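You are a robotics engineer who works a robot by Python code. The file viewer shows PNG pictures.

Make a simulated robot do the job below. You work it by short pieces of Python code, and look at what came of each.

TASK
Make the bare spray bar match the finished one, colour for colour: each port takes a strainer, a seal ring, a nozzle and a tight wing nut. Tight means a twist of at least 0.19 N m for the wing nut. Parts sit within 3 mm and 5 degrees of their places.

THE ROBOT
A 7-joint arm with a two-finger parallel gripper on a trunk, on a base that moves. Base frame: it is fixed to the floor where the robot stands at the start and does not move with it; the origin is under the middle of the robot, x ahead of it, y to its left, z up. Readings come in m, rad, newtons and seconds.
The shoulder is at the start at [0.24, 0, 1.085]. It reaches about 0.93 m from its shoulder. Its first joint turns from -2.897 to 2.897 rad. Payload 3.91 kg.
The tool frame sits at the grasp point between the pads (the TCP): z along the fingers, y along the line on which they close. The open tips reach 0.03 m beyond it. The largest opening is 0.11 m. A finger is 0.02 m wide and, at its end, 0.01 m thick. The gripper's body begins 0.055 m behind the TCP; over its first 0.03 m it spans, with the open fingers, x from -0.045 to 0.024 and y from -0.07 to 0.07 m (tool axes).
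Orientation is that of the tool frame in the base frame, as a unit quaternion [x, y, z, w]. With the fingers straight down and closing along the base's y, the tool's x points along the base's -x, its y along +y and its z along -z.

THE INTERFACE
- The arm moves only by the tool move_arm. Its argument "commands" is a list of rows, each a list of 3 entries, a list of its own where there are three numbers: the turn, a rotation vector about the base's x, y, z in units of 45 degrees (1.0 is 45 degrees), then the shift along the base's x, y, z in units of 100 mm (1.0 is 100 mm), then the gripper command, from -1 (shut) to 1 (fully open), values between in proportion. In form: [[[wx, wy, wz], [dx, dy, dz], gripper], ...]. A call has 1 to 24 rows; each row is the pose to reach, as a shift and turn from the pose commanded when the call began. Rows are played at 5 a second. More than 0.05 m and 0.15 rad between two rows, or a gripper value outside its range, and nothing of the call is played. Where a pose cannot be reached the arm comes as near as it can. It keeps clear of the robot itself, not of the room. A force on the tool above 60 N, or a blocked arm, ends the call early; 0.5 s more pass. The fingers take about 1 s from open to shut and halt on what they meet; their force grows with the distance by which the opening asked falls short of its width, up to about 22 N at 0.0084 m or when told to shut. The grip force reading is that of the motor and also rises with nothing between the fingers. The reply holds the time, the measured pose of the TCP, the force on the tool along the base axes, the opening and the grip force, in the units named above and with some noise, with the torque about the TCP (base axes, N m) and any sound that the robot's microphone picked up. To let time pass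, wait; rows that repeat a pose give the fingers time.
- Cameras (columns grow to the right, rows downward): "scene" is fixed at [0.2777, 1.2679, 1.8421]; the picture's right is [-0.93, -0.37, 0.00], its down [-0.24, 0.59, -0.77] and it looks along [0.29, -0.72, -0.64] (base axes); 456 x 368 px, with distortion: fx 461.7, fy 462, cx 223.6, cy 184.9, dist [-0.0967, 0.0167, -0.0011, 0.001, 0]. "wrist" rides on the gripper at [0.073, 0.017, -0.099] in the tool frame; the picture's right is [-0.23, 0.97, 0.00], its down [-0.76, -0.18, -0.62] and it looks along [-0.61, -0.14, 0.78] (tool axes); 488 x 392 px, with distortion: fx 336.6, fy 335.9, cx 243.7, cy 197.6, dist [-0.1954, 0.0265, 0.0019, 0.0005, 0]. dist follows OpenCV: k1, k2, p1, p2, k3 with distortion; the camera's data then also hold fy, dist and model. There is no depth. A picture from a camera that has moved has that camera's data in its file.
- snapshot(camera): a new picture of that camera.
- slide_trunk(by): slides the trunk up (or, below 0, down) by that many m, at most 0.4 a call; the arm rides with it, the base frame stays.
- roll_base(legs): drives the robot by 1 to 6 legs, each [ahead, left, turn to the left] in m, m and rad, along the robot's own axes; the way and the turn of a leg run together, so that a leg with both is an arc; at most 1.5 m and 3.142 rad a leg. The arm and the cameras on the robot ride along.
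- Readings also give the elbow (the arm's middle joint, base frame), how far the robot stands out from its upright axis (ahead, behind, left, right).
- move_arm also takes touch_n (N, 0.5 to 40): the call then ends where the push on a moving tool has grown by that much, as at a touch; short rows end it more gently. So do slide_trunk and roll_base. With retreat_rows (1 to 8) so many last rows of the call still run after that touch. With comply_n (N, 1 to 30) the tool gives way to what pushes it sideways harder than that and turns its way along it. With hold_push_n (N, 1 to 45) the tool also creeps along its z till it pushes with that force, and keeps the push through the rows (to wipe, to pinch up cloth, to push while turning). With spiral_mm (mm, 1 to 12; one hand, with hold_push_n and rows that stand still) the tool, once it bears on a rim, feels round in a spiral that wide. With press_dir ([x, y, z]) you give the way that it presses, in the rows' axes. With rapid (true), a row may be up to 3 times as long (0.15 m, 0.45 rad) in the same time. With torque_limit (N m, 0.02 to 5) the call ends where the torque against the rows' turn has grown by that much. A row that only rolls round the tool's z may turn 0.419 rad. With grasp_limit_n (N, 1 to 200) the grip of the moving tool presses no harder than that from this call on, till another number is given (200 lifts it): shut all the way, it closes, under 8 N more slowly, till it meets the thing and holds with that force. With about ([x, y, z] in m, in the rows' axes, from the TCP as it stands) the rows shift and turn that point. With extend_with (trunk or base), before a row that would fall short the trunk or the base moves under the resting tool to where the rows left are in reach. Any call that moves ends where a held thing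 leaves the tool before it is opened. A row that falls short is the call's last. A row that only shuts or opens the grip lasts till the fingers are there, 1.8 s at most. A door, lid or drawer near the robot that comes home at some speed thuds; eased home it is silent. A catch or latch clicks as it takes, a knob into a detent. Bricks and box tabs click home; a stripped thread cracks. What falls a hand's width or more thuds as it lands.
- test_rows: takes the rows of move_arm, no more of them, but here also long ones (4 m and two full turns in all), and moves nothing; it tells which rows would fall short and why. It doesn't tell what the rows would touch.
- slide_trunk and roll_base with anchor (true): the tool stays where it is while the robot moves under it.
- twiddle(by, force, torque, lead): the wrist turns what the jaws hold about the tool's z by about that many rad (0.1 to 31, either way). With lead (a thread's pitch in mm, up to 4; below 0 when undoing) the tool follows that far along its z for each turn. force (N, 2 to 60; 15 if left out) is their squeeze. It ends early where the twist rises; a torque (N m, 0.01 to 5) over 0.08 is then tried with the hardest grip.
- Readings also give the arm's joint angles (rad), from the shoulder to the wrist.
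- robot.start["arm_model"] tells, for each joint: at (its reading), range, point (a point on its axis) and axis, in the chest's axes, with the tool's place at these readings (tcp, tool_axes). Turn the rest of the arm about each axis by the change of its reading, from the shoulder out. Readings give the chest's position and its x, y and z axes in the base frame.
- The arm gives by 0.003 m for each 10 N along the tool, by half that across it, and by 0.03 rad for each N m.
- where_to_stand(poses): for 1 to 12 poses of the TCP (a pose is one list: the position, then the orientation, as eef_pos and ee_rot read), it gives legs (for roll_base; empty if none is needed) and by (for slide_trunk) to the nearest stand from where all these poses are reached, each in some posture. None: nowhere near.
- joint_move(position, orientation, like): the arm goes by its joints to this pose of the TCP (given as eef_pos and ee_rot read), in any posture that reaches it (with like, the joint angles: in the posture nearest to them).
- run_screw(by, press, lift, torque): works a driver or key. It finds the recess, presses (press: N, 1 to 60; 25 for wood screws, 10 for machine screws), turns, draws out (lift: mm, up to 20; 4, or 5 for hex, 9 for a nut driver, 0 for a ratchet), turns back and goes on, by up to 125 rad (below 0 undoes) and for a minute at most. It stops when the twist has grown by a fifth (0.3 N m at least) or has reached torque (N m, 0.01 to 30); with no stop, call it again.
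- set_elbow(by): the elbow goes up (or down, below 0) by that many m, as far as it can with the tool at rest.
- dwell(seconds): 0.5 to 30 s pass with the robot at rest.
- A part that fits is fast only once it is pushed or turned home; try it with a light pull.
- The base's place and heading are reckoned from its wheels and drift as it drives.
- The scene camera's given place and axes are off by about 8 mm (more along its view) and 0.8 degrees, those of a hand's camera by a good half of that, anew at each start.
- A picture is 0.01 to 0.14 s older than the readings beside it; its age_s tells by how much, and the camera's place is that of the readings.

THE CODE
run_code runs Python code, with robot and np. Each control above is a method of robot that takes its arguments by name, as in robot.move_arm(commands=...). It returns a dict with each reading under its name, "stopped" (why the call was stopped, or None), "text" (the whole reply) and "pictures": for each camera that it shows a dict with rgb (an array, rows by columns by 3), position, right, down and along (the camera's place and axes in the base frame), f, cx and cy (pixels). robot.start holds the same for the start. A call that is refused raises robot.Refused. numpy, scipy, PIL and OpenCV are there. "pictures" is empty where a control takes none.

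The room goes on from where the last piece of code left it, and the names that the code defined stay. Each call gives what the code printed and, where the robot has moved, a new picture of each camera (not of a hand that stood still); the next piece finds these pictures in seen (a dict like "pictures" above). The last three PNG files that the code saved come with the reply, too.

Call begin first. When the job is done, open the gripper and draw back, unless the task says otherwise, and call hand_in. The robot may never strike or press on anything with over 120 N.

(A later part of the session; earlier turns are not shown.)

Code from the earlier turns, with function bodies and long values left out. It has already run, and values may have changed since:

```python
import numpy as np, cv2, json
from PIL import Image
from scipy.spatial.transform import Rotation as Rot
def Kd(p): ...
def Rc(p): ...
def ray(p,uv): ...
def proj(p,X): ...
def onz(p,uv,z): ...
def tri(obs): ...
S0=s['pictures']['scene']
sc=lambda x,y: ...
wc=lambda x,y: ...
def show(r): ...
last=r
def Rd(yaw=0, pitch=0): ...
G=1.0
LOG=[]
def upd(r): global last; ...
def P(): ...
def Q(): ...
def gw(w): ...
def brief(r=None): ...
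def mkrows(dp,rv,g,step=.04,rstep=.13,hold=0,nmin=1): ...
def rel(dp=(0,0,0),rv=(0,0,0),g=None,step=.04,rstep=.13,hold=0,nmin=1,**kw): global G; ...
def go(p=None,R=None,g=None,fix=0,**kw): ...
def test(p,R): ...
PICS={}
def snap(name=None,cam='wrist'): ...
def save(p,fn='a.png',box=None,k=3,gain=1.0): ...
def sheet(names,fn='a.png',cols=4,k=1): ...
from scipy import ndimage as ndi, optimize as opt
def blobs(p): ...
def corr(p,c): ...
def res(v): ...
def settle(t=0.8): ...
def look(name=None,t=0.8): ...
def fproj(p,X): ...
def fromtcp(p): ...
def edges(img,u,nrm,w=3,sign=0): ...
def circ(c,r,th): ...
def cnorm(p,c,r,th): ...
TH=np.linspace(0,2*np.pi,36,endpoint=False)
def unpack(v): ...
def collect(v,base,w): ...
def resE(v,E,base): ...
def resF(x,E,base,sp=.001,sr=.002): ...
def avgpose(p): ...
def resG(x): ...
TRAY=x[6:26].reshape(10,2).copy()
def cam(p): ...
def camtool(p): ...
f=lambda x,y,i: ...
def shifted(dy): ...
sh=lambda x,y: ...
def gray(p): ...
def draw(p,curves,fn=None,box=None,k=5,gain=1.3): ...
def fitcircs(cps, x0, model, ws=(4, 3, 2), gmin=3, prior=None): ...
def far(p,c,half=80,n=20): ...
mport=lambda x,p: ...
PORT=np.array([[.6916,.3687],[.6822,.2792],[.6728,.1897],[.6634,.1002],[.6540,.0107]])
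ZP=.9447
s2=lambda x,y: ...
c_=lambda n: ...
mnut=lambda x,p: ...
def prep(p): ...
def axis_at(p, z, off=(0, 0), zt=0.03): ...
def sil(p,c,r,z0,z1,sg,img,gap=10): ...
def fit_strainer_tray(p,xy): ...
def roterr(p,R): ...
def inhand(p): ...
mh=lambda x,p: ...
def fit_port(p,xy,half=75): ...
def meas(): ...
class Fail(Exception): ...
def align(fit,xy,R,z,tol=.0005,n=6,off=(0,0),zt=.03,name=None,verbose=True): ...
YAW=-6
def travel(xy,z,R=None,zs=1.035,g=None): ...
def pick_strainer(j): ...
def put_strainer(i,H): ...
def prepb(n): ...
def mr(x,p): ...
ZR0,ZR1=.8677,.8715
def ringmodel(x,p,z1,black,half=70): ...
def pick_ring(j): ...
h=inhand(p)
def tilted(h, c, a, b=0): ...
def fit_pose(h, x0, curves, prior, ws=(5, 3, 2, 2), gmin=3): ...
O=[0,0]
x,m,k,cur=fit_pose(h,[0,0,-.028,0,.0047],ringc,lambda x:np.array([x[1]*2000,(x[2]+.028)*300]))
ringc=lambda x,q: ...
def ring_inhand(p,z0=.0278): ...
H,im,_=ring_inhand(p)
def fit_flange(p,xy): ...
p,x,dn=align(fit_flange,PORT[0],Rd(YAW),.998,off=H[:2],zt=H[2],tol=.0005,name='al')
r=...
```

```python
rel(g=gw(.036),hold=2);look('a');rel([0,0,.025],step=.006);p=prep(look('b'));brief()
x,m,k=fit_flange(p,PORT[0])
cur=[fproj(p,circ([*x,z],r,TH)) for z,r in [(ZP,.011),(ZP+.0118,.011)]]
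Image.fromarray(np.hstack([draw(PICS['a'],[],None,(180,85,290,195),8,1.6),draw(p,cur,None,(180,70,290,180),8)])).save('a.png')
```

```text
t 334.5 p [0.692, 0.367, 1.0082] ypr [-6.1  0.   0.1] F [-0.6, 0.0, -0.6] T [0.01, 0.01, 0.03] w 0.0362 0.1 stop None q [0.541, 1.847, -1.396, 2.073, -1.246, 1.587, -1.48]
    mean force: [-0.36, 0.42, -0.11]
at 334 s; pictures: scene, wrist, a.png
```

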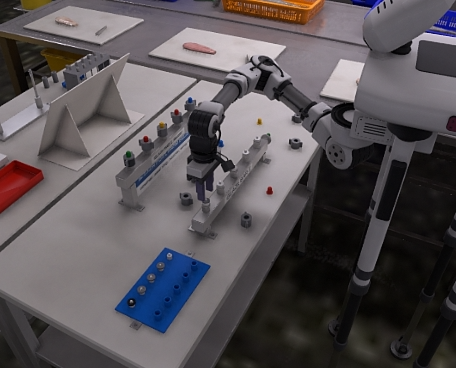

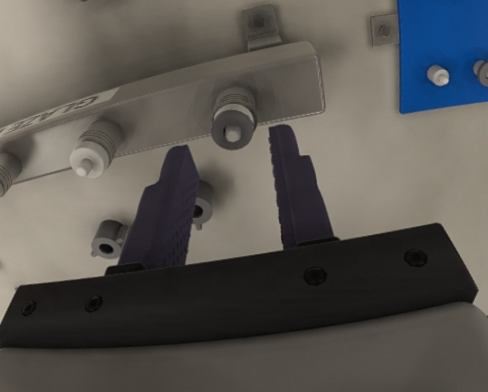

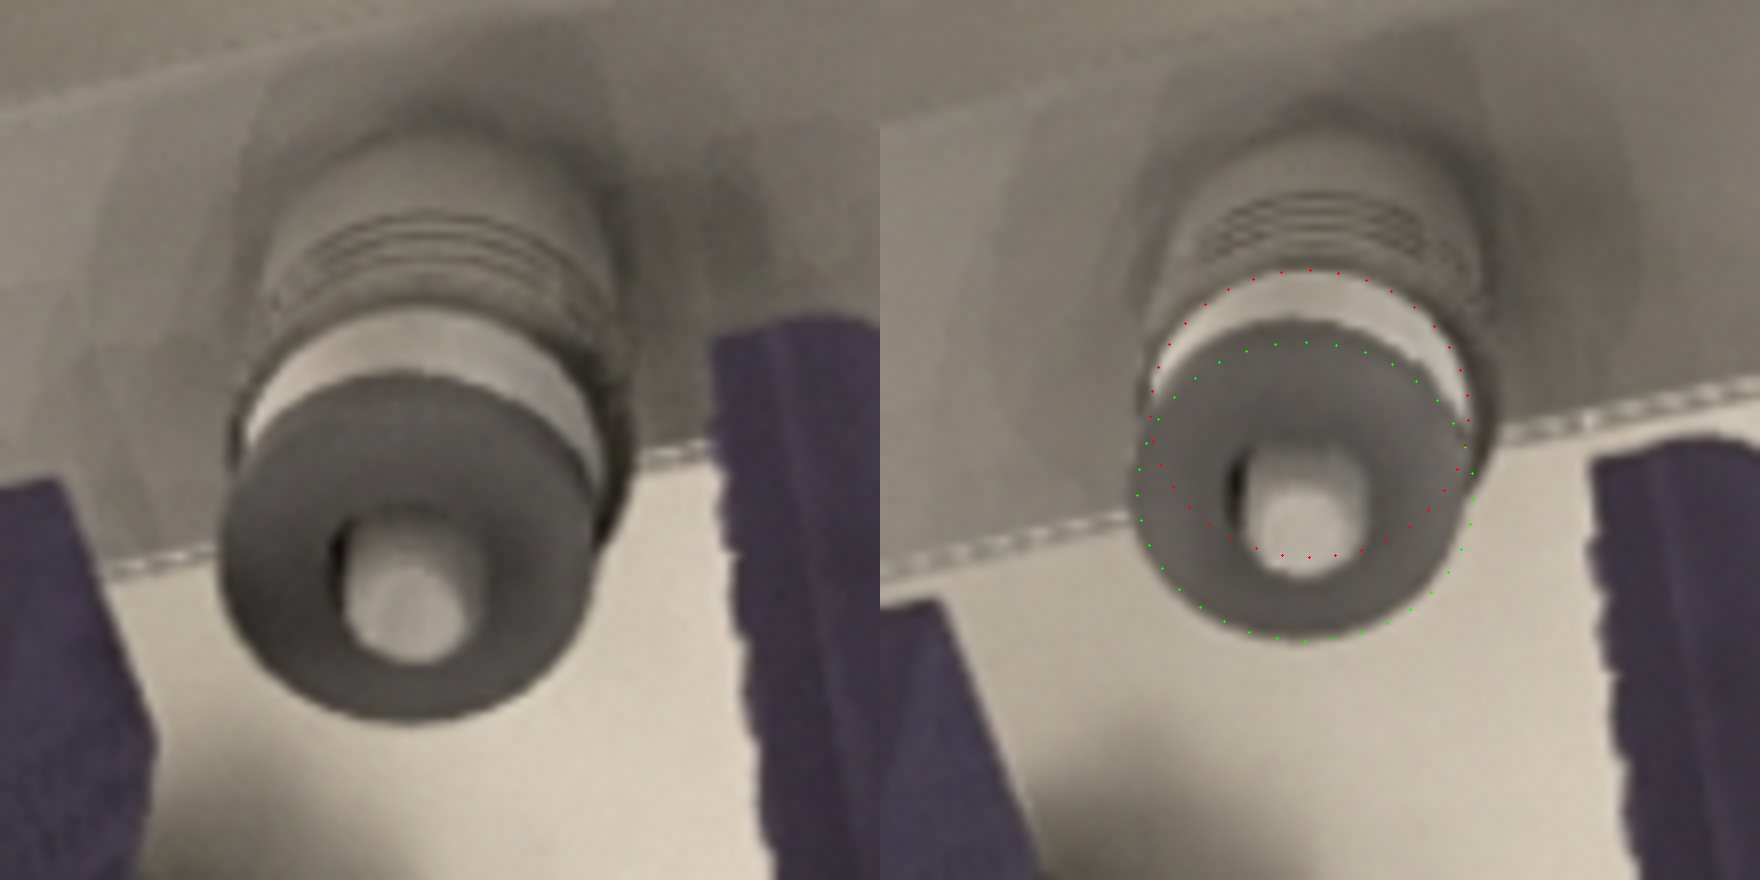

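```python
def pick_ring(j):
    black=j==9
    fit=lambda p,xy:fitcircs([p],xy,lambda x,p:ringmodel(x,p,ZR1,black),ws=(5,3,2),gmin=5)
    travel(TRAY[j],.925,g=gw(.036))
    p,x,dn=align(fit,TRAY[j],Rd(YAW),.914)
    r=rel([dn[0]*.5,dn[1]*.5,.8962-p['T'][2]],step=.005,touch_n=4)
    if r['stopped']: brief();raise Fail('touch')
    p=prep(look('open',.5));x,m,k=fit(p,x);it=p['R'].inv().apply([*x,ZR1]-p['T']);print(' in tool',it)
    rel(g=-1,hold=3,grasp_limit_n=10);look('shut',.5);rel([0,0,.03],step=.004);print(' width',last['width'])
    if not .018<last['width']<.023: raise Fail('width')
    go([.77,.46,.97],Rd(YAW));p=prep(look('held',.5));h=inhand(p)
    sub=p['g'][143:171,217:247];m=sub>(np.percentile(sub,25)+sub[10:18,11:19].max())/2;lab,n=ndi.label(m);mm=lab==lab[14,15]
    cy,cx=ndi.center_of_mass(mm);zc=it[2]+.0015;X=onz(h,(cx+217,cy+143),-zc);print(' hole area',mm.sum(),'at',X)
    if lab[14,15]==0 or not 130<mm.sum()<300: raise Fail('hole')
    return np.array([-X[0],X[1],zc+.0019])
def put_ring(i,H):
    travel(PORT[i],1.003)
    p,x,dn=align(fit_flange,PORT[i],Rd(YAW),.998,off=H[:2],zt=H[2],tol=.00045,name='al')
    r=rel([dn[0]*.5,dn[1]*.5,(ZP+.008+H[2]-.002)-p['T'][2]],step=.002,touch_n=3);look('in');e=P()[2]-ZP-.008-H[2];print(' above seat mm',e*1000,bool(r['stopped']))
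    if e>.003: brief();raise Fail('not seated')
    rel(g=gw(.036),hold=2);rel([0,0,.025],step=.006);p=prep(look('done'))
    x,m,k=fit_flange(p,PORT[i]);cur=[fproj(p,circ([*x,z],r,TH)) for z,r in [(ZP,.011),(ZP+.0118,.011)]]
    return np.hstack([draw(PICS[n],[],None,(180,95,290,205),4,1.6) for n in ('shut','held','in')]+[draw(p,cur,None,(180,70,290,180),4)])
H=pick_ring(6);print(H);Image.fromarray(put_ring(1,H)).save('a.png')
```

```text
!! go: None [ 0.0023  0.0012 -0.0032]
  obj [0.7421 0.5705] fit 0.15/37 d [-2.52 -0.21 -9.35] rot [0.16 0.22 0.1 ]
  obj [0.7425 0.5692] fit 0.18/35 d [ 0.61 -0.3  -0.2 ] rot [0.13 0.2  0.1 ]
  obj [0.7421 0.5702] fit 0.10/36 d [-1.13  0.41  2.56] rot [0.12 0.19 0.11]
  obj [0.7415 0.5697] fit 0.09/37 d [ 0.77 -0.37 -0.1 ] rot [0.14 0.15 0.09]
  obj [0.7424 0.57  ] fit 0.19/39 d [0.73 0.5  1.85] rot [0.07 0.22 0.07]
  obj [0.7423 0.5696] fit 0.13/37 d [-0.35  0.11 -0.02] rot [0.15 0.21 0.14]
 in tool [ 0.0002 -0.0001  0.0244]
 width 0.0213
 hole area 177 at [-0.0002  0.0001 -0.0259]
[0.0002 0.0001 0.0278]
!! go: None [-0.0023  0.0012 -0.0021]
  obj [0.6819 0.2796] fit 0.05/30 d [ 1.04 -0.09 -4.05] rot [ 0.    0.27 -0.34]
  obj [0.6827 0.2792] fit 0.04/30 d [ 0.36 -0.56 -0.68] rot [ 0.03  0.24 -0.4 ]
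  obj [0.6825 0.2788] fit 0.06/30 d [0.42 0.24 0.58] rot [ 0.01  0.28 -0.41]
 above seat mm 3.821016190002472 True
t 363.8 p [0.6811, 0.2787, 0.9843] ypr [-5.6 -0.2  0. ] F [0.2, 0.0, 0.7] T [-0.03, -0.01, 0.01] w 0.0213 8.3 stop None q [0.82, 1.801, -1.384, 2.25, -1.281, 1.567, -1.599]
    mean force: [-0.25, -0.17, 0.39]
Traceback (most recent call last):
  File "code39", line 25, in <module>
    H=pick_ring(6);print(H);Image.fromarray(put_ring(1,H)).save('a.png')
                                            ~~~~~~~~^^^^^
  File "code39", line 21, in put_ring
    if e>.003: brief();raise Fail('not seated')
                       ^^^^^^^^^^^^^^^^^^^^^^^^
Fail: not seated
at 364 s; pictures: scene, wrist
```

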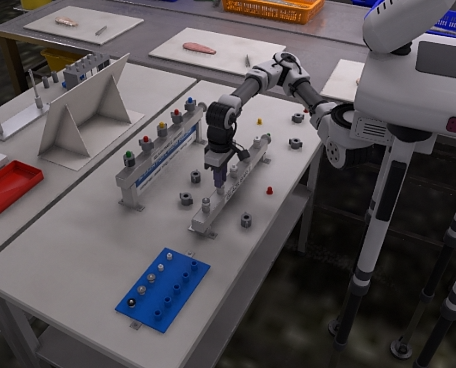

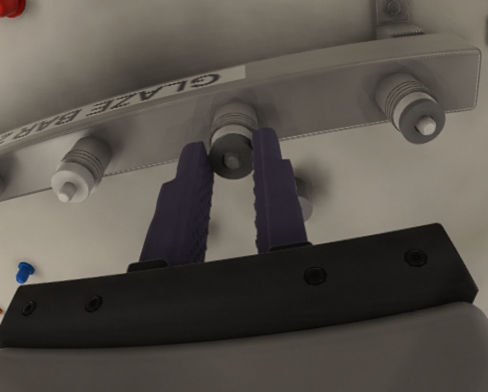

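```python
def ring_done(i):
    rel(g=gw(.036),hold=2);rel([0,0,.025],step=.006);p=prep(look('done'))
    x,m,k=fit_flange(p,PORT[i]);cur=[fproj(p,circ([*x,z],r,TH)) for z,r in [(ZP,.011),(ZP+.0118,.011)]]
    return np.hstack([draw(PICS[n],[],None,(180,95,290,205),4,1.6) for n in ('shut','held','in')]+[draw(p,cur,None,(180,70,290,180),4)])
Image.fromarray(ring_done(1)).save('a.png')
def put_ring(i,H):
    travel(PORT[i],1.003)
    p,x,dn=align(fit_flange,PORT[i],Rd(YAW),.998,off=H[:2],zt=H[2],tol=.00045,name='al')
    zs=ZP+.008+max(H[2],.03)
    r=rel([dn[0]*.5,dn[1]*.5,(zs-.0015)-p['T'][2]],step=.002,touch_n=3);look('in');e=P()[2]-zs;print(' above seat mm',e*1000,bool(r['stopped']))
    if e>.0028: brief();raise Fail('not seated')
    return ring_done(i)
```

```text
at 367 s; pictures: scene, wrist, a.png
```

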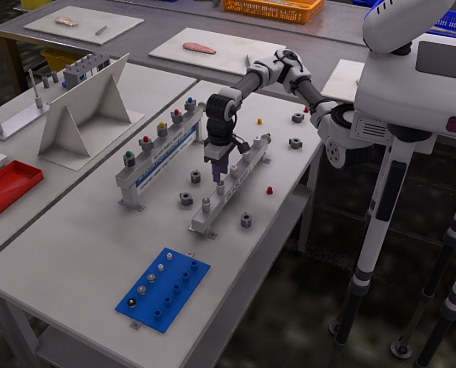

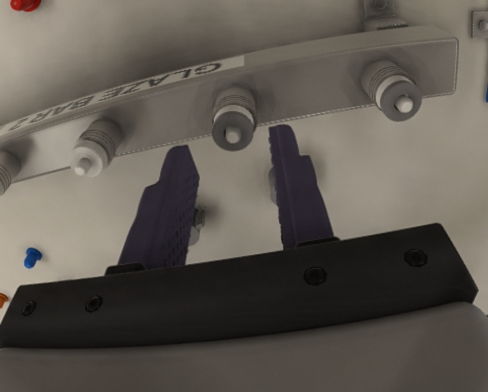

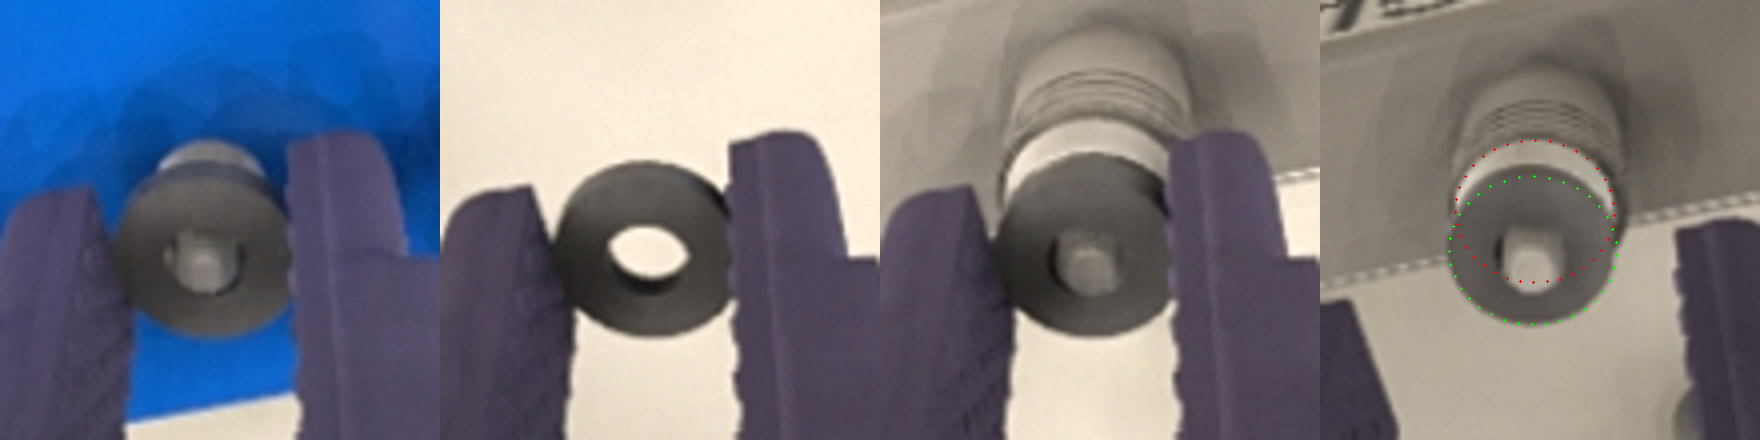

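```python
ims=[]
try:
    for i in (2,3,4):
        print('ring',i);H=pick_ring(5+i);ims.append(put_ring(i,H))
finally:
    if ims: Image.fromarray(np.vstack(ims)).save('a.png')
```

```text
ring 2
  obj [0.7469 0.6148] fit 0.22/36 d [ -0.4    0.07 -10.67] rot [-0.03  0.12  0.01]
  obj [0.7466 0.6138] fit 0.17/39 d [-0.67  0.22  0.42] rot [-0.    0.15 -0.  ]
  obj [0.746  0.6146] fit 0.12/35 d [-0.07 -0.36 -2.13] rot [ 0.08 -0.1   0.33]
 in tool [0.0001 0.0004 0.0252]
 width 0.0215
!! go: None [ 0.0001 -0.0035 -0.0007]
 hole area 196 at [ 0.0001 -0.0002 -0.0267]
  obj [0.6726 0.1888] fit 0.04/30 d [-1.34 -1.19 -3.66] rot [-0.11 -0.12 -0.19]
  obj [0.6735 0.188 ] fit 0.07/30 d [ 0.19 -0.27 -0.7 ] rot [-0.15 -0.08 -0.15]
 above seat mm 2.0000000000000018 True
ring 3
  obj [0.7519 0.6589] fit 0.15/36 d [  0.09  -0.89 -11.24] rot [ 0.24  0.05 -0.07]
  obj [0.7508 0.6592] fit 0.23/35 d [0.4  0.46 0.04] rot [ 0.29  0.01 -0.07]
Traceback (most recent call last):
  File "code41", line 5, in <module>
    print('ring',i);H=pick_ring(5+i);ims.append(put_ring(i,H))
                      ~~~~~~~~~^^^^^
  File "code39", line 6, in pick_ring
    p,x,dn=align(fit,TRAY[j],Rd(YAW),.914)
           ~~~~~^^^^^^^^^^^^^^^^^^^^^^^^^^
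  File "code30", line 7, in align
    if m>.35 or k<12: PICS['bad']=p;raise Fail('bad fit %s %.2f %d'%(x,m,k))
                                    ^^^^^^^^^^^^^^^^^^^^^^^^^^^^^^^^^^^^^^^^
Fail: bad fit [0.7504 0.6592] 0.39 21
at 406 s; pictures: scene, wrist, a.png
```

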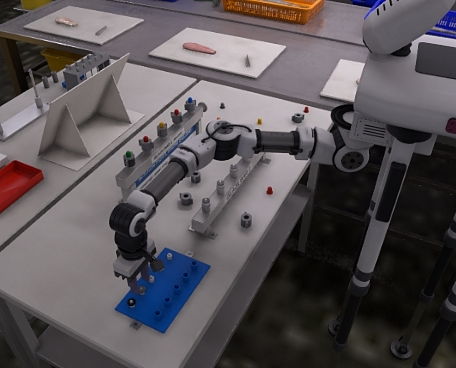

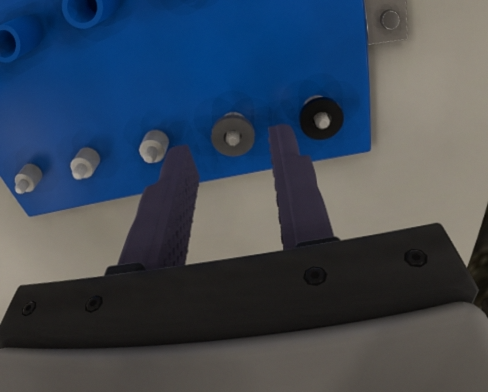

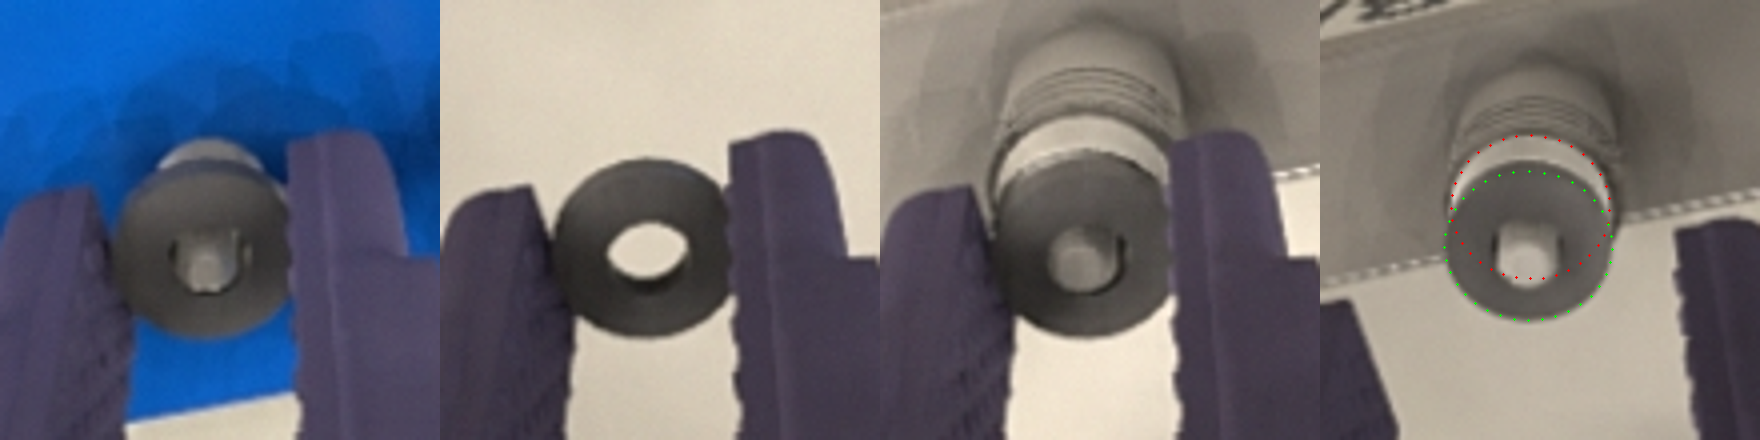

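```python
def ringmodel(x,p,z1,black,half=80):
    img=p['ch'][2] if black else p['ch'][2]-p['ch'][0]
    return [([x[0],x[1],z1],.011,far(p,x,half,24),1,img),([x[0],x[1],z1-.0038],.011,np.r_[far(p,x,20,8)+np.pi-1.05,far(p,x,20,8)+np.pi+1.05],1,img)]
p=prep(look('x'))
for j in (8,9):
    print(fitcircs([p],TRAY[j],lambda x,p:ringmodel(x,p,ZR1,j==9),ws=(5,3,2),gmin=5))
ims=[]
try:
    for i in (3,4):
        print('ring',i);H=pick_ring(5+i);ims.append(put_ring(i,H))
finally:
    if ims: Image.fromarray(np.vstack(ims)).save('a.png')
```

```text
(array([0.7521, 0.6585]), np.float64(0.0821879475114552), 40)
(array([0.7566, 0.7035]), np.float64(0.1570479762030904), 40)
ring 3
  obj [0.7521 0.6586] fit 0.08/40 d [  0.03  -0.35 -11.47] rot [-0.26 -0.13 -0.04]
  obj [0.751  0.6587] fit 0.09/40 d [-0.26 -0.31  0.61] rot [ 0.31  0.06 -0.08]
 in tool [-0.0002  0.0006  0.0248]
 width 0.0213
 hole area 193 at [ 0.0005 -0.     -0.0263]
  obj [0.6638 0.1003] fit 0.08/30 d [-1.1  -0.34 -5.48] rot [-0.13 -0.2  -0.11]
  obj [0.6647 0.1004] fit 0.06/30 d [-0.35  0.06  0.01] rot [-0.11 -0.19 -0.14]
 above seat mm 1.5999999999999348 True
ring 4
!! go: None [ 0.0035  0.0004 -0.0016]
  obj [0.7563 0.7041] fit 0.23/40 d [ -2.13  -0.13 -10.04] rot [-0.1   0.14 -0.1 ]
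  obj [0.7561 0.7038] fit 0.21/40 d [-0.38  0.33 -0.52] rot [-0.09  0.12 -0.15]
 in tool [ 0.0012 -0.0004  0.0241]
 width 0.0214
 hole area 182 at [-0.0007 -0.0001 -0.0256]
  obj [0.6543 0.0096] fit 0.06/30 d [ 0.51 -0.72 -5.54] rot [ 0.12  0.23 -0.14]
  obj [0.6547 0.0099] fit 0.05/30 d [ 0.59 -0.4  -0.88] rot [ 0.13  0.26 -0.16]
  obj [0.6547 0.0101] fit 0.05/30 d [0.32 0.47 1.01] rot [ 0.18  0.25 -0.19]
  obj [0.6544 0.0094] fit 0.05/30 d [-0.88  0.2  -0.41] rot [ 0.16  0.24 -0.17]
  obj [0.6544 0.0097] fit 0.04/30 d [-0.46 -0.72  1.62] rot [ 0.12  0.22 -0.18]
  obj [0.6544 0.0099] fit 0.05/30 d [-0.17  0.22  0.71] rot [ 0.14  0.22 -0.14]
 above seat mm 0.5999999999999339 True
at 470 s; pictures: scene, wrist, a.png
```

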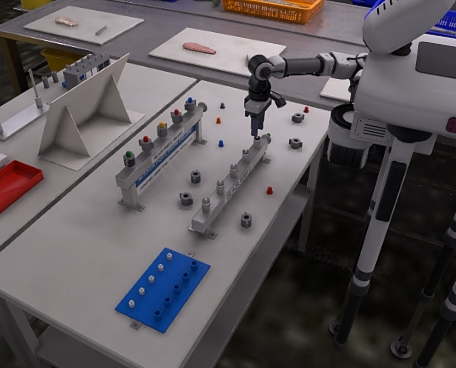

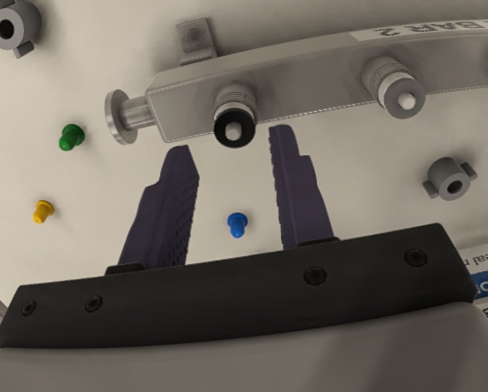

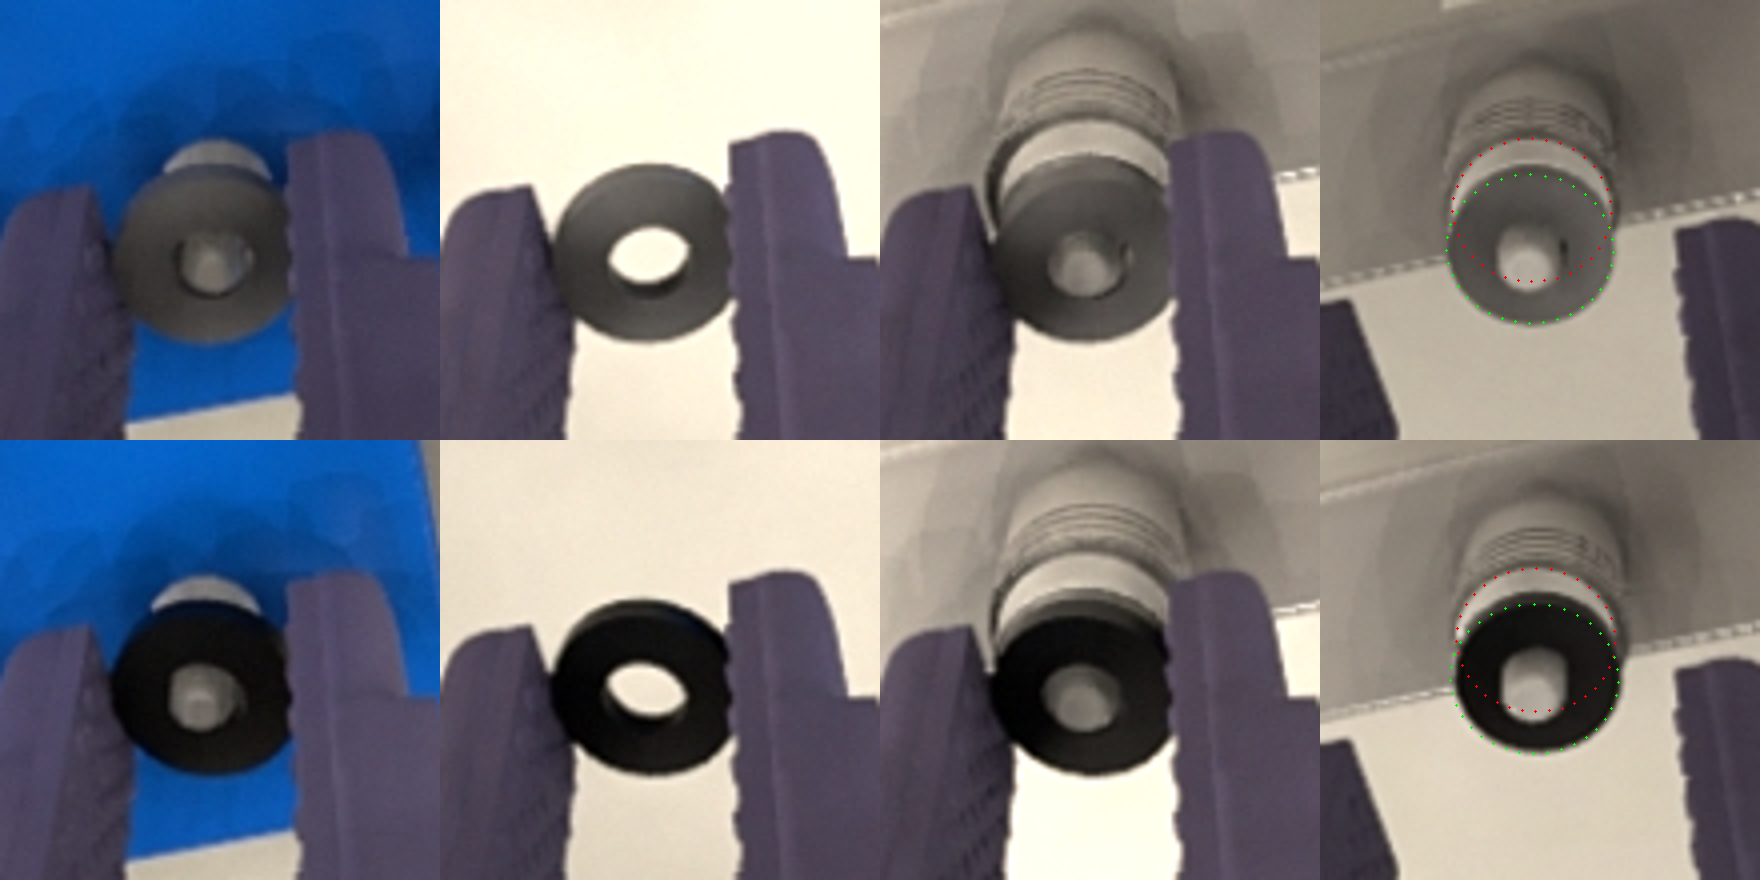

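```python
for uv in [(1128,355),(1140,270),(1160,395),(1175,150),(1160,615)]:
    o_,v_=ray(S0,sc(*uv));X=o_+v_*(.4274-o_[1])/v_[1];print(X-[.3537,.4274,1.2173])
# finished bar nozzle tips
sg=lambda x,y:(487-((x+.5)/3-.5),391-((y+.5)/3-.5))
for a,b in [((457,617),(280,332)),((672,585),(359,262)),((884,553),(432,198)),((1086,520),(501,138))]:
    print(tri([(cam(PICS['sign1']),sg(*a)),(S0,sc(*b))]))
NOZ={'blue':[.8055,-.0448],'green':[.6575,-.1515],'yellow':[.7218,-.2402],'red2':[.569,-.401],'red1':[.557,.152]}
rel([0,0,.04])
for n,xy in NOZ.items():
    rows=[[[0,0,0],list((np.r_[xy,z]-P())/.1),G] for z in (1.05,.95,.885)]
    print(n,robot.test_rows(commands=rows)['text'])
```

```text
[0.0473 0.     0.0658]
[0.0475 0.     0.1087]
[0.031 0.    0.049]
[0.0406 0.     0.1672]
[ 0.0145  0.     -0.0715]
(array([0.9455, 0.249 , 1.0455]), [0.004810360182823451, 0.004810360182823545])
(array([0.9388, 0.158 , 1.0448]), [0.005053812702988451, 0.005053812702988565])
(array([0.9321, 0.0667, 1.0441]), [0.00515980910045797, 0.005159809100457819])
(array([ 0.9249, -0.0263,  1.0441]), [0.004835002356765135, 0.004835002356765235])
blue every row is in reach
green every row is in reach
yellow would fall short: row 1, 2, 3 (row 1: joint 6, 7 at its end (1 is at the shoulder); short by 0.016 m and 0.0 rad; another posture of the arm reaches the last pose; with extend_with the robot looks for a place from which the rows are in reach)
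red2 would fall short: row 1, 2, 3 (row 1: joint 6, 7 at its end (1 is at the shoulder); short by 0.18 m and 0.0 rad; another posture of the arm reaches the last pose; with extend_with the robot looks for a place from which the rows are in reach)
red1 would fall short: row 2, 3 (row 2: joint 4 at its end (1 is at the shoulder); short by 0.101 m and 0.0 rad; the last pose is in reach with the trunk moved by -0.2 m; with extend_with the robot looks for a place from which the rows are in reach)
at 471 s; pictures: scene, wrist
```

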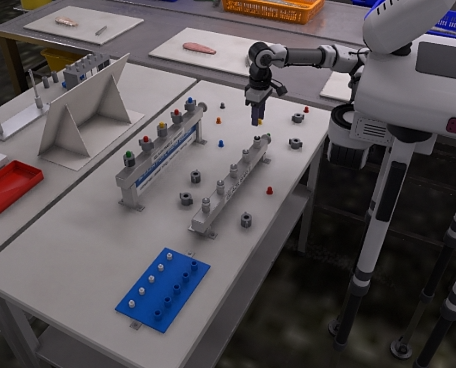

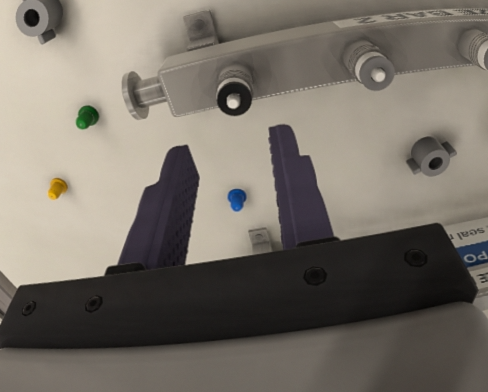

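```python
rel([0.03,0.05,.03])
r=upd(robot.roll_base(legs=[[-0.10,-0.10,0]]));settle(1.5);print(last['text'])
def fit_flange_wide(p,xy):
    best=None
    for dx in (-.003,0,.003):
        for dy in (-.003,0,.003):
            x,m,k=fit_flange(p,np.array(xy)+[dx,dy]);u,n=cnorm(p,[*x,ZP],.011,far(p,x,70,30)+np.pi);e,g=edges(p['g'],u,n,1,-1);sc_=g.mean()
            if best is None or sc_>best[0]: best=(sc_,x,m,k)
    return best[1:]
ims=[];NEW=[]
for i in (4,2,0):
    travel(PORT[i],1.015);p=prep(look('np%d'%i));x,m,k=fit_flange_wide(p,PORT[i]);print(i,x,x-PORT[i],m,k);NEW.append(x);rel([0,0,.02]);brief()
    ims.append(draw(p,[fproj(p,circ([*x,z],.011,TH)) for z in (ZP,ZP+.0118)],None,(180,60,290,170),5))
Image.fromarray(np.hstack(ims)).save('a.png')
```

```text
time_s: 474.9
eef_pos: [0.5829, -0.0385, 1.0794]
ee_rot: [0.051, 0.999, -0.001, 0.002]
contact_force: [0.0, -0.3, -0.6]
mean force: [-0.14, 0.0, 0.13]
torque: [0.01, 0.0, 0.01]
width: 0.0364
finger_force: 0.0
joint angles: [1.436, 1.881, -1.162, 2.145, -1.089, 1.721, -2.231]
elbow: [0.3162, -0.2691, 1.2136]
trunk travel left (down, up): [-0.605, 0.078]
robot x, y, heading: [0.003, 0.0626, -0.009]
stands out: [0.635, 0.34, 0.34, 0.406]
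chest position: [0.1402, 0.0609, 1.0898]
chest axes: [[1.0, -0.0044, 0.0], [0.0044, 1.0, 0.0], [0.0, 0.0, 1.0]]
4 [0.6558 0.0103] [ 0.0018 -0.0004] 0.10610322134314012 30
t 479.1 p [0.6552, 0.0087, 1.0345] ypr [-6.4  0.5  0.1] F [0.9, -0.2, 0.1] T [-0.02, 0.03, -0.01] w 0.0364 0.1 stop None q [1.18, 1.869, -1.346, 2.009, -1.199, 1.641, -2.159]
    joints allow a turn about the tool's z of: [1.571, -0.873]
2 [0.674  0.1899] [0.0012 0.0002] 0.09974592560598097 30
t 483.9 p [0.6739, 0.1902, 1.0353] ypr [-5.8  0.1 -0.5] F [0.1, -0.1, -0.2] T [0.02, 0.02, 0.0] w 0.0364 0.1 stop None q [0.705, 1.904, -1.408, 1.89, -1.206, 1.621, -1.822]
    joints allow a turn about the tool's z of: [4.887, -1.222]
0 [0.6926 0.3687] [0.001 0.   ] 0.10256437075608803 30
t 488.4 p [0.6922, 0.3677, 1.0336] ypr [-6.  0.  0.] F [0.2, 0.1, 0.3] T [0.0, 0.0, 0.0] w 0.0364 0.0 stop None q [0.199, 1.908, -1.529, 1.534, -1.237, 1.621, -1.693]
    joints allow a turn about the tool's z of: [4.712, -1.222]
at 488 s; pictures: scene, wrist, a.png
```

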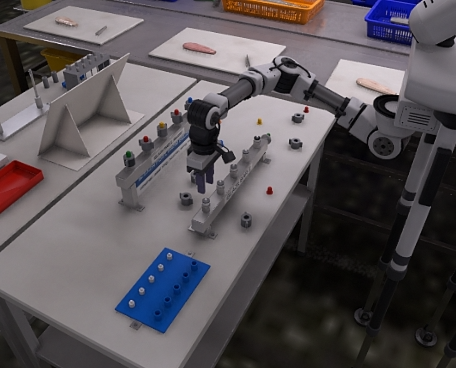

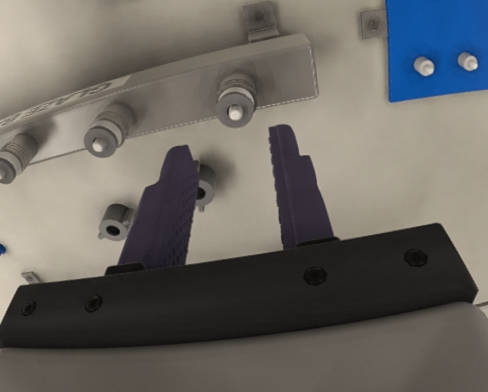

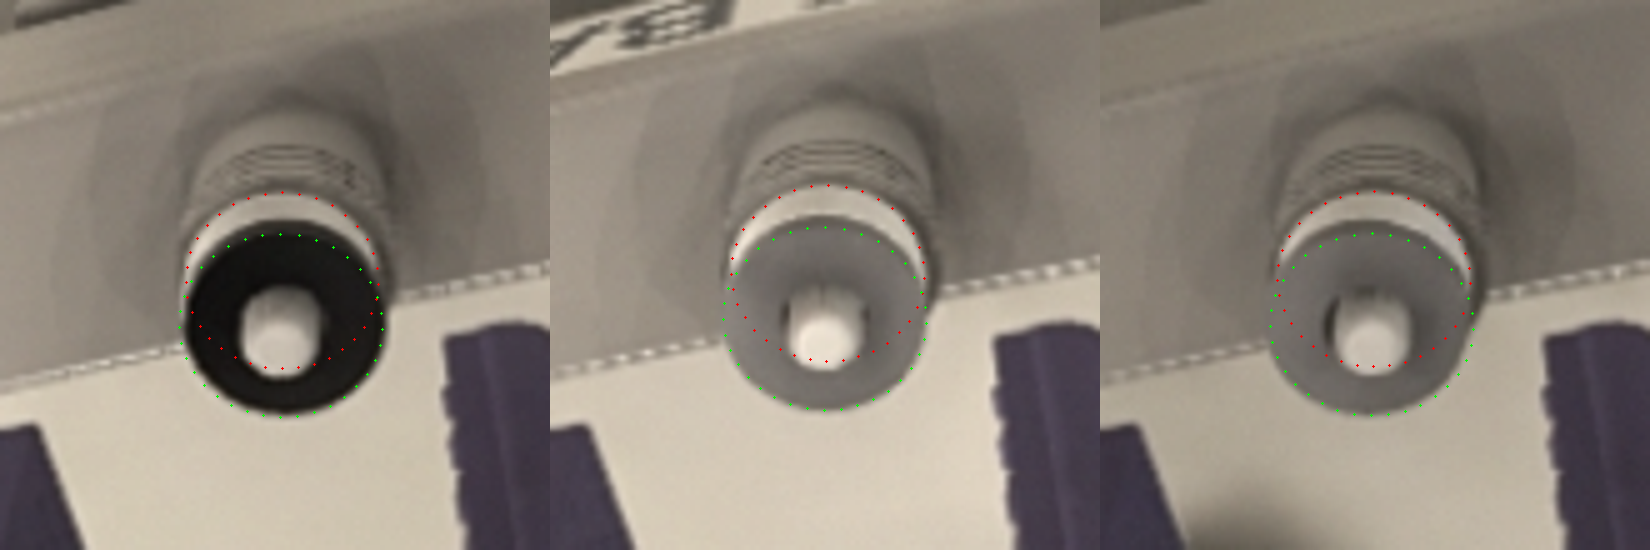

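```python
PORT=PORT+[.001,0]
ZT=.850
def sat(p):
    c=np.stack(p['ch'],-1)+8;n=c/c.sum(-1,keepdims=True);bg=np.median(n[20:110,150:330].reshape(-1,3),0)
    return np.linalg.norm((c-c.sum(-1,keepdims=True)*bg),axis=-1)
def nozmodel(x,p,z0=ZT):
    if 's' not in p: p['s']=sat(p)
    return [([x[0],x[1],z0],.011,far(p,x,80,24)+np.pi,-1,p['s']),([x[0],x[1],z0+.0035],.011,np.r_[far(p,x,12,6)-1.35,far(p,x,12,6)+1.35],-1,p['s'])]
def findnoz(p,xy):
    s_=sat(p);u=fproj(p,[*xy,.86])[0];lab,n=ndi.label(s_>22);cs=np.array(ndi.center_of_mass(s_>22,lab,range(1,n+1)))[:,::-1];ar=ndi.sum(s_>22,lab,range(1,n+1))
    d=np.linalg.norm(cs-u,axis=1)+1e3*(ar<200);j=d.argmin();return onz(p,cs[j],.8585)[:2]
def fit_noz(p,xy): return fitcircs([p],findnoz(p,xy),nozmodel,ws=(5,3,2),gmin=3)
travel(NOZ['green'],.925,Rd(-20),zs=1.05,g=gw(.036));p=prep(look('n'));brief()
x,m,k=fit_noz(p,NOZ['green']);print(x,m,k)
im=draw(p,[fproj(p,circ([*x,z],r,TH)) for z,r in [(.85,.011),(.8535,.011),(.8535,.0073),(.874,.001)]],None,(195,85,275,165),11)
Image.fromarray(np.hstack([im,draw({'rgb':np.repeat(p['s'][...,None],3,2)*3},[],None,(195,85,275,165),11)])).save('a.png')
```

```text
t 496.5 p [0.6574, -0.1514, 0.9245] ypr [-20.    0.1   0.5] F [-0.6, 0.6, 0.7] T [-0.01, -0.03, 0.02] w 0.0364 0.0 stop None q [1.429, 1.632, -1.511, 1.923, -1.485, 1.602, -2.299]
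    mean force: [0.19, 0.13, -0.34]
[ 0.7216 -0.2401] 0.04420548123859985 13
at 496 s; pictures: scene, wrist, a.png
```

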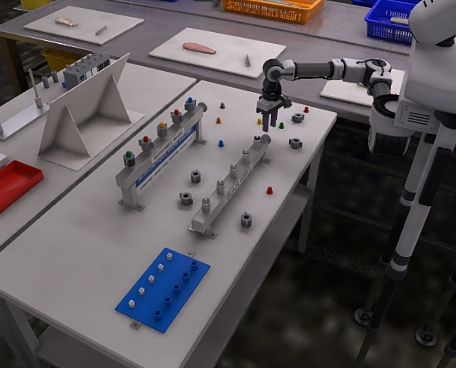

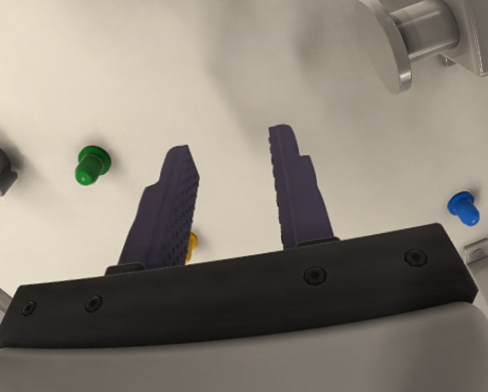

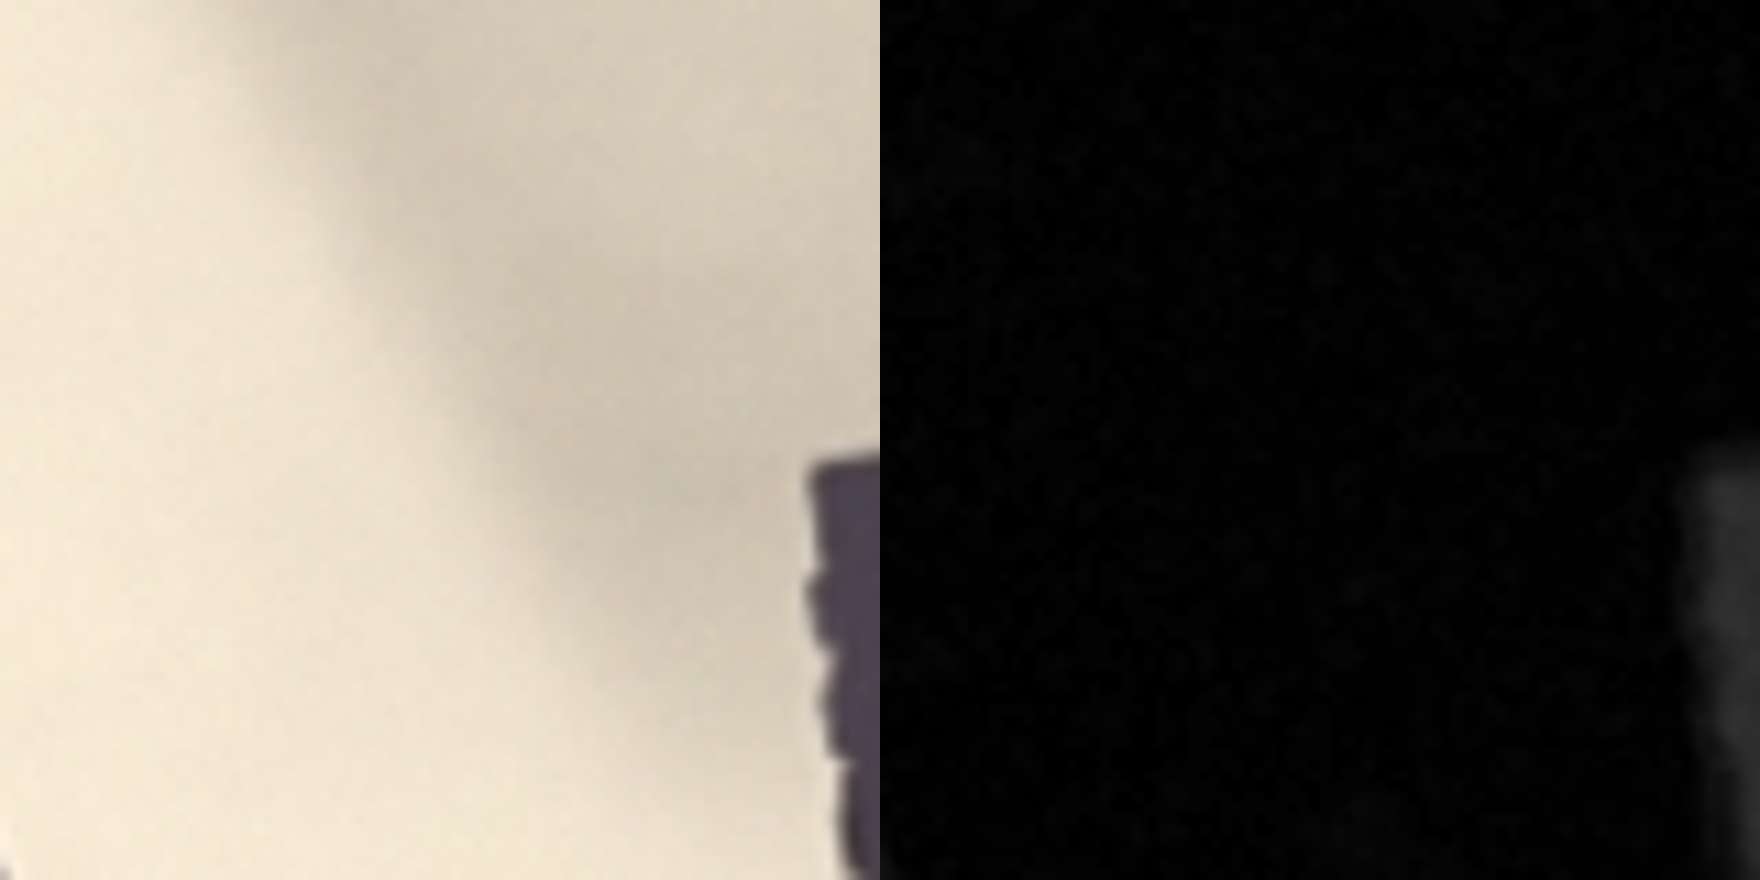

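```python
for l in LOG[-7:]: print(l['time_s'],l['eef_pos'],l['contact_force'],l['elbow'],l['stopped'],[t for t in l['text'].split('\n') if 'sound' in t or 'heard' in t or 'micro' in t])
print(set(k for l in LOG for k in l))
print('green now',onz(p,(95,160),.853),onz(p,(83,179),.874))
q=prep(PICS['np4']);print('at 479 s, expected px',fproj(q,[[.658,-.1515,.86]]))
S1=snap('S1','scene')
a=draw(S0,[],None,(200,85,330,165),7);b=draw(S1,[],None,(200,85,330,165),7)
Image.fromarray(np.hstack([a,b])).save('a.png');save(PICS['np4'],'b.png',k=2)
```

```text
488.4 [0.6922, 0.3677, 1.0336] [0.2, 0.1, 0.3] [0.5773, 0.0259, 1.2116] None []
488.9 [0.692, 0.3677, 1.0339] [0.6, 0.4, 0.0] [0.5773, 0.0259, 1.2116] None []
489.5 [0.6915, 0.3682, 1.0515] [0.0, 0.8, -0.3] [0.5777, 0.0254, 1.2167] None []
493.5 [0.659, -0.1524, 1.05] [-0.6, 0.2, -0.3] [0.3279, -0.2783, 1.1775] None []
494.0 [0.659, -0.1525, 1.05] [-0.2, -0.9, -0.4] [0.3279, -0.2783, 1.1775] None []
495.6 [0.6574, -0.1512, 0.9243] [0.7, 0.6, -0.7] [0.3237, -0.2934, 1.1158] None []
496.5 [0.6574, -0.1514, 0.9245] [-0.6, 0.6, 0.7] [0.3235, -0.2909, 1.1158] None []
{'stopped', 'finger_force', 'torque', 'eef_pos', 'time_s', 'trunk travel left (down, up)', 'robot x, y, heading', 'text', 'stopped in row 13', 'stopped in row 6', 'mean force', 'stands out', 'width', "joints allow a turn about the tool's z of", 'contact_force', 'stopped in row 12', 'stopped in row 15', 'joint angles', 'chest axes', 'ee_rot', 'stopped in row 9', 'elbow', 'chest position'}
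green now [ 0.6326 -0.2404  0.853 ] [ 0.6325 -0.2407  0.874 ]
at 479 s, expected px [[ 72.9213 138.0157]]
at 496 s; pictures: a.png, b.png
```

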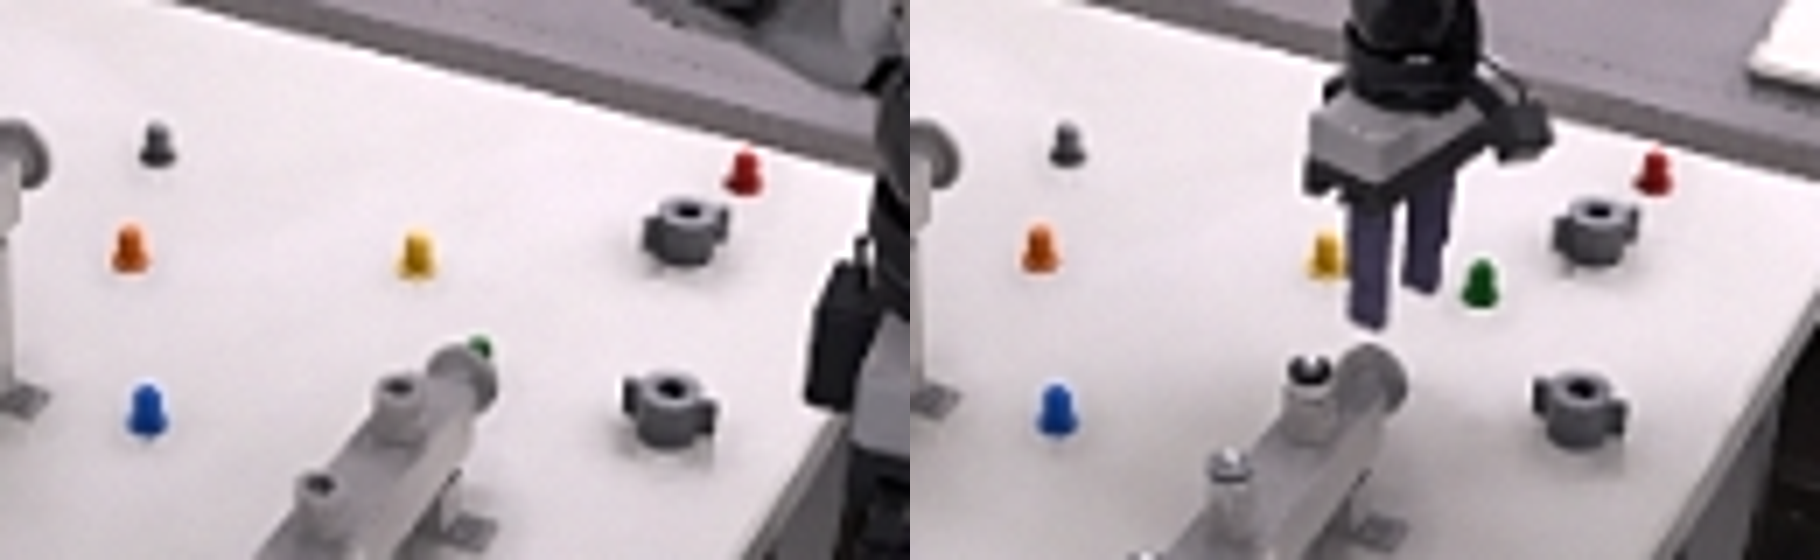

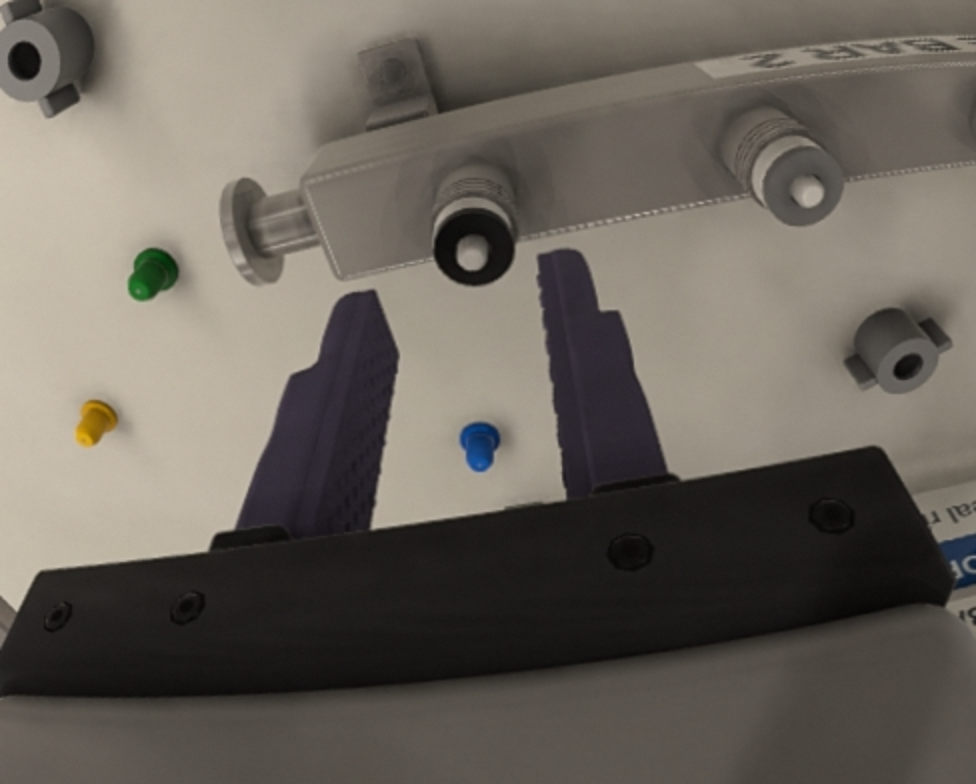

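```python
NOZ['green']=[.6326,-.2405]
def findnoz(p,xy):
    s_=sat(p);u=fproj(p,[*xy,.86])[0];lab,n=ndi.label(s_>22);cs=np.array(ndi.center_of_mass(s_>22,lab,range(1,n+1)))[:,::-1];ar=ndi.sum(s_>22,lab,range(1,n+1))
    d=np.linalg.norm(cs-u,axis=1)+1e3*(ar<200);j=d.argmin()
    if d[j]>25: raise Fail('nozzle not where expected')
    return onz(p,cs[j],.8585)[:2]
rel([0,0,.02]);go([*NOZ['green'],.945],Rd(-25));go([*NOZ['green'],.925],Rd(-25));p=prep(look('n'));brief()
x,m,k=fit_noz(p,NOZ['green']);print(x,m,k)
im=draw(p,[fproj(p,circ([*x,z],r,TH)) for z,r in [(.85,.011),(.8535,.011),(.8535,.0073),(.874,.001)]],None,(195,85,275,165),11)
Image.fromarray(np.hstack([im,draw({'rgb':np.repeat(p['s'][...,None],3,2)*3},[],None,(195,85,275,165),11)])).save('a.png')
```

```text
t 499.4 p [0.6329, -0.2395, 0.9264] ypr [-25.1  -0.   -0.2] F [-1.1, 0.2, 0.7] T [-0.04, 0.0, 0.0] w 0.0364 0.0 stop None q [1.564, 1.634, -1.515, 1.829, -1.501, 1.609, -2.438]
    mean force: [0.01, 0.09, 0.12]
[ 0.6328 -0.2435] 0.2084615798013587 36
at 499 s; pictures: scene, wrist, a.png
```

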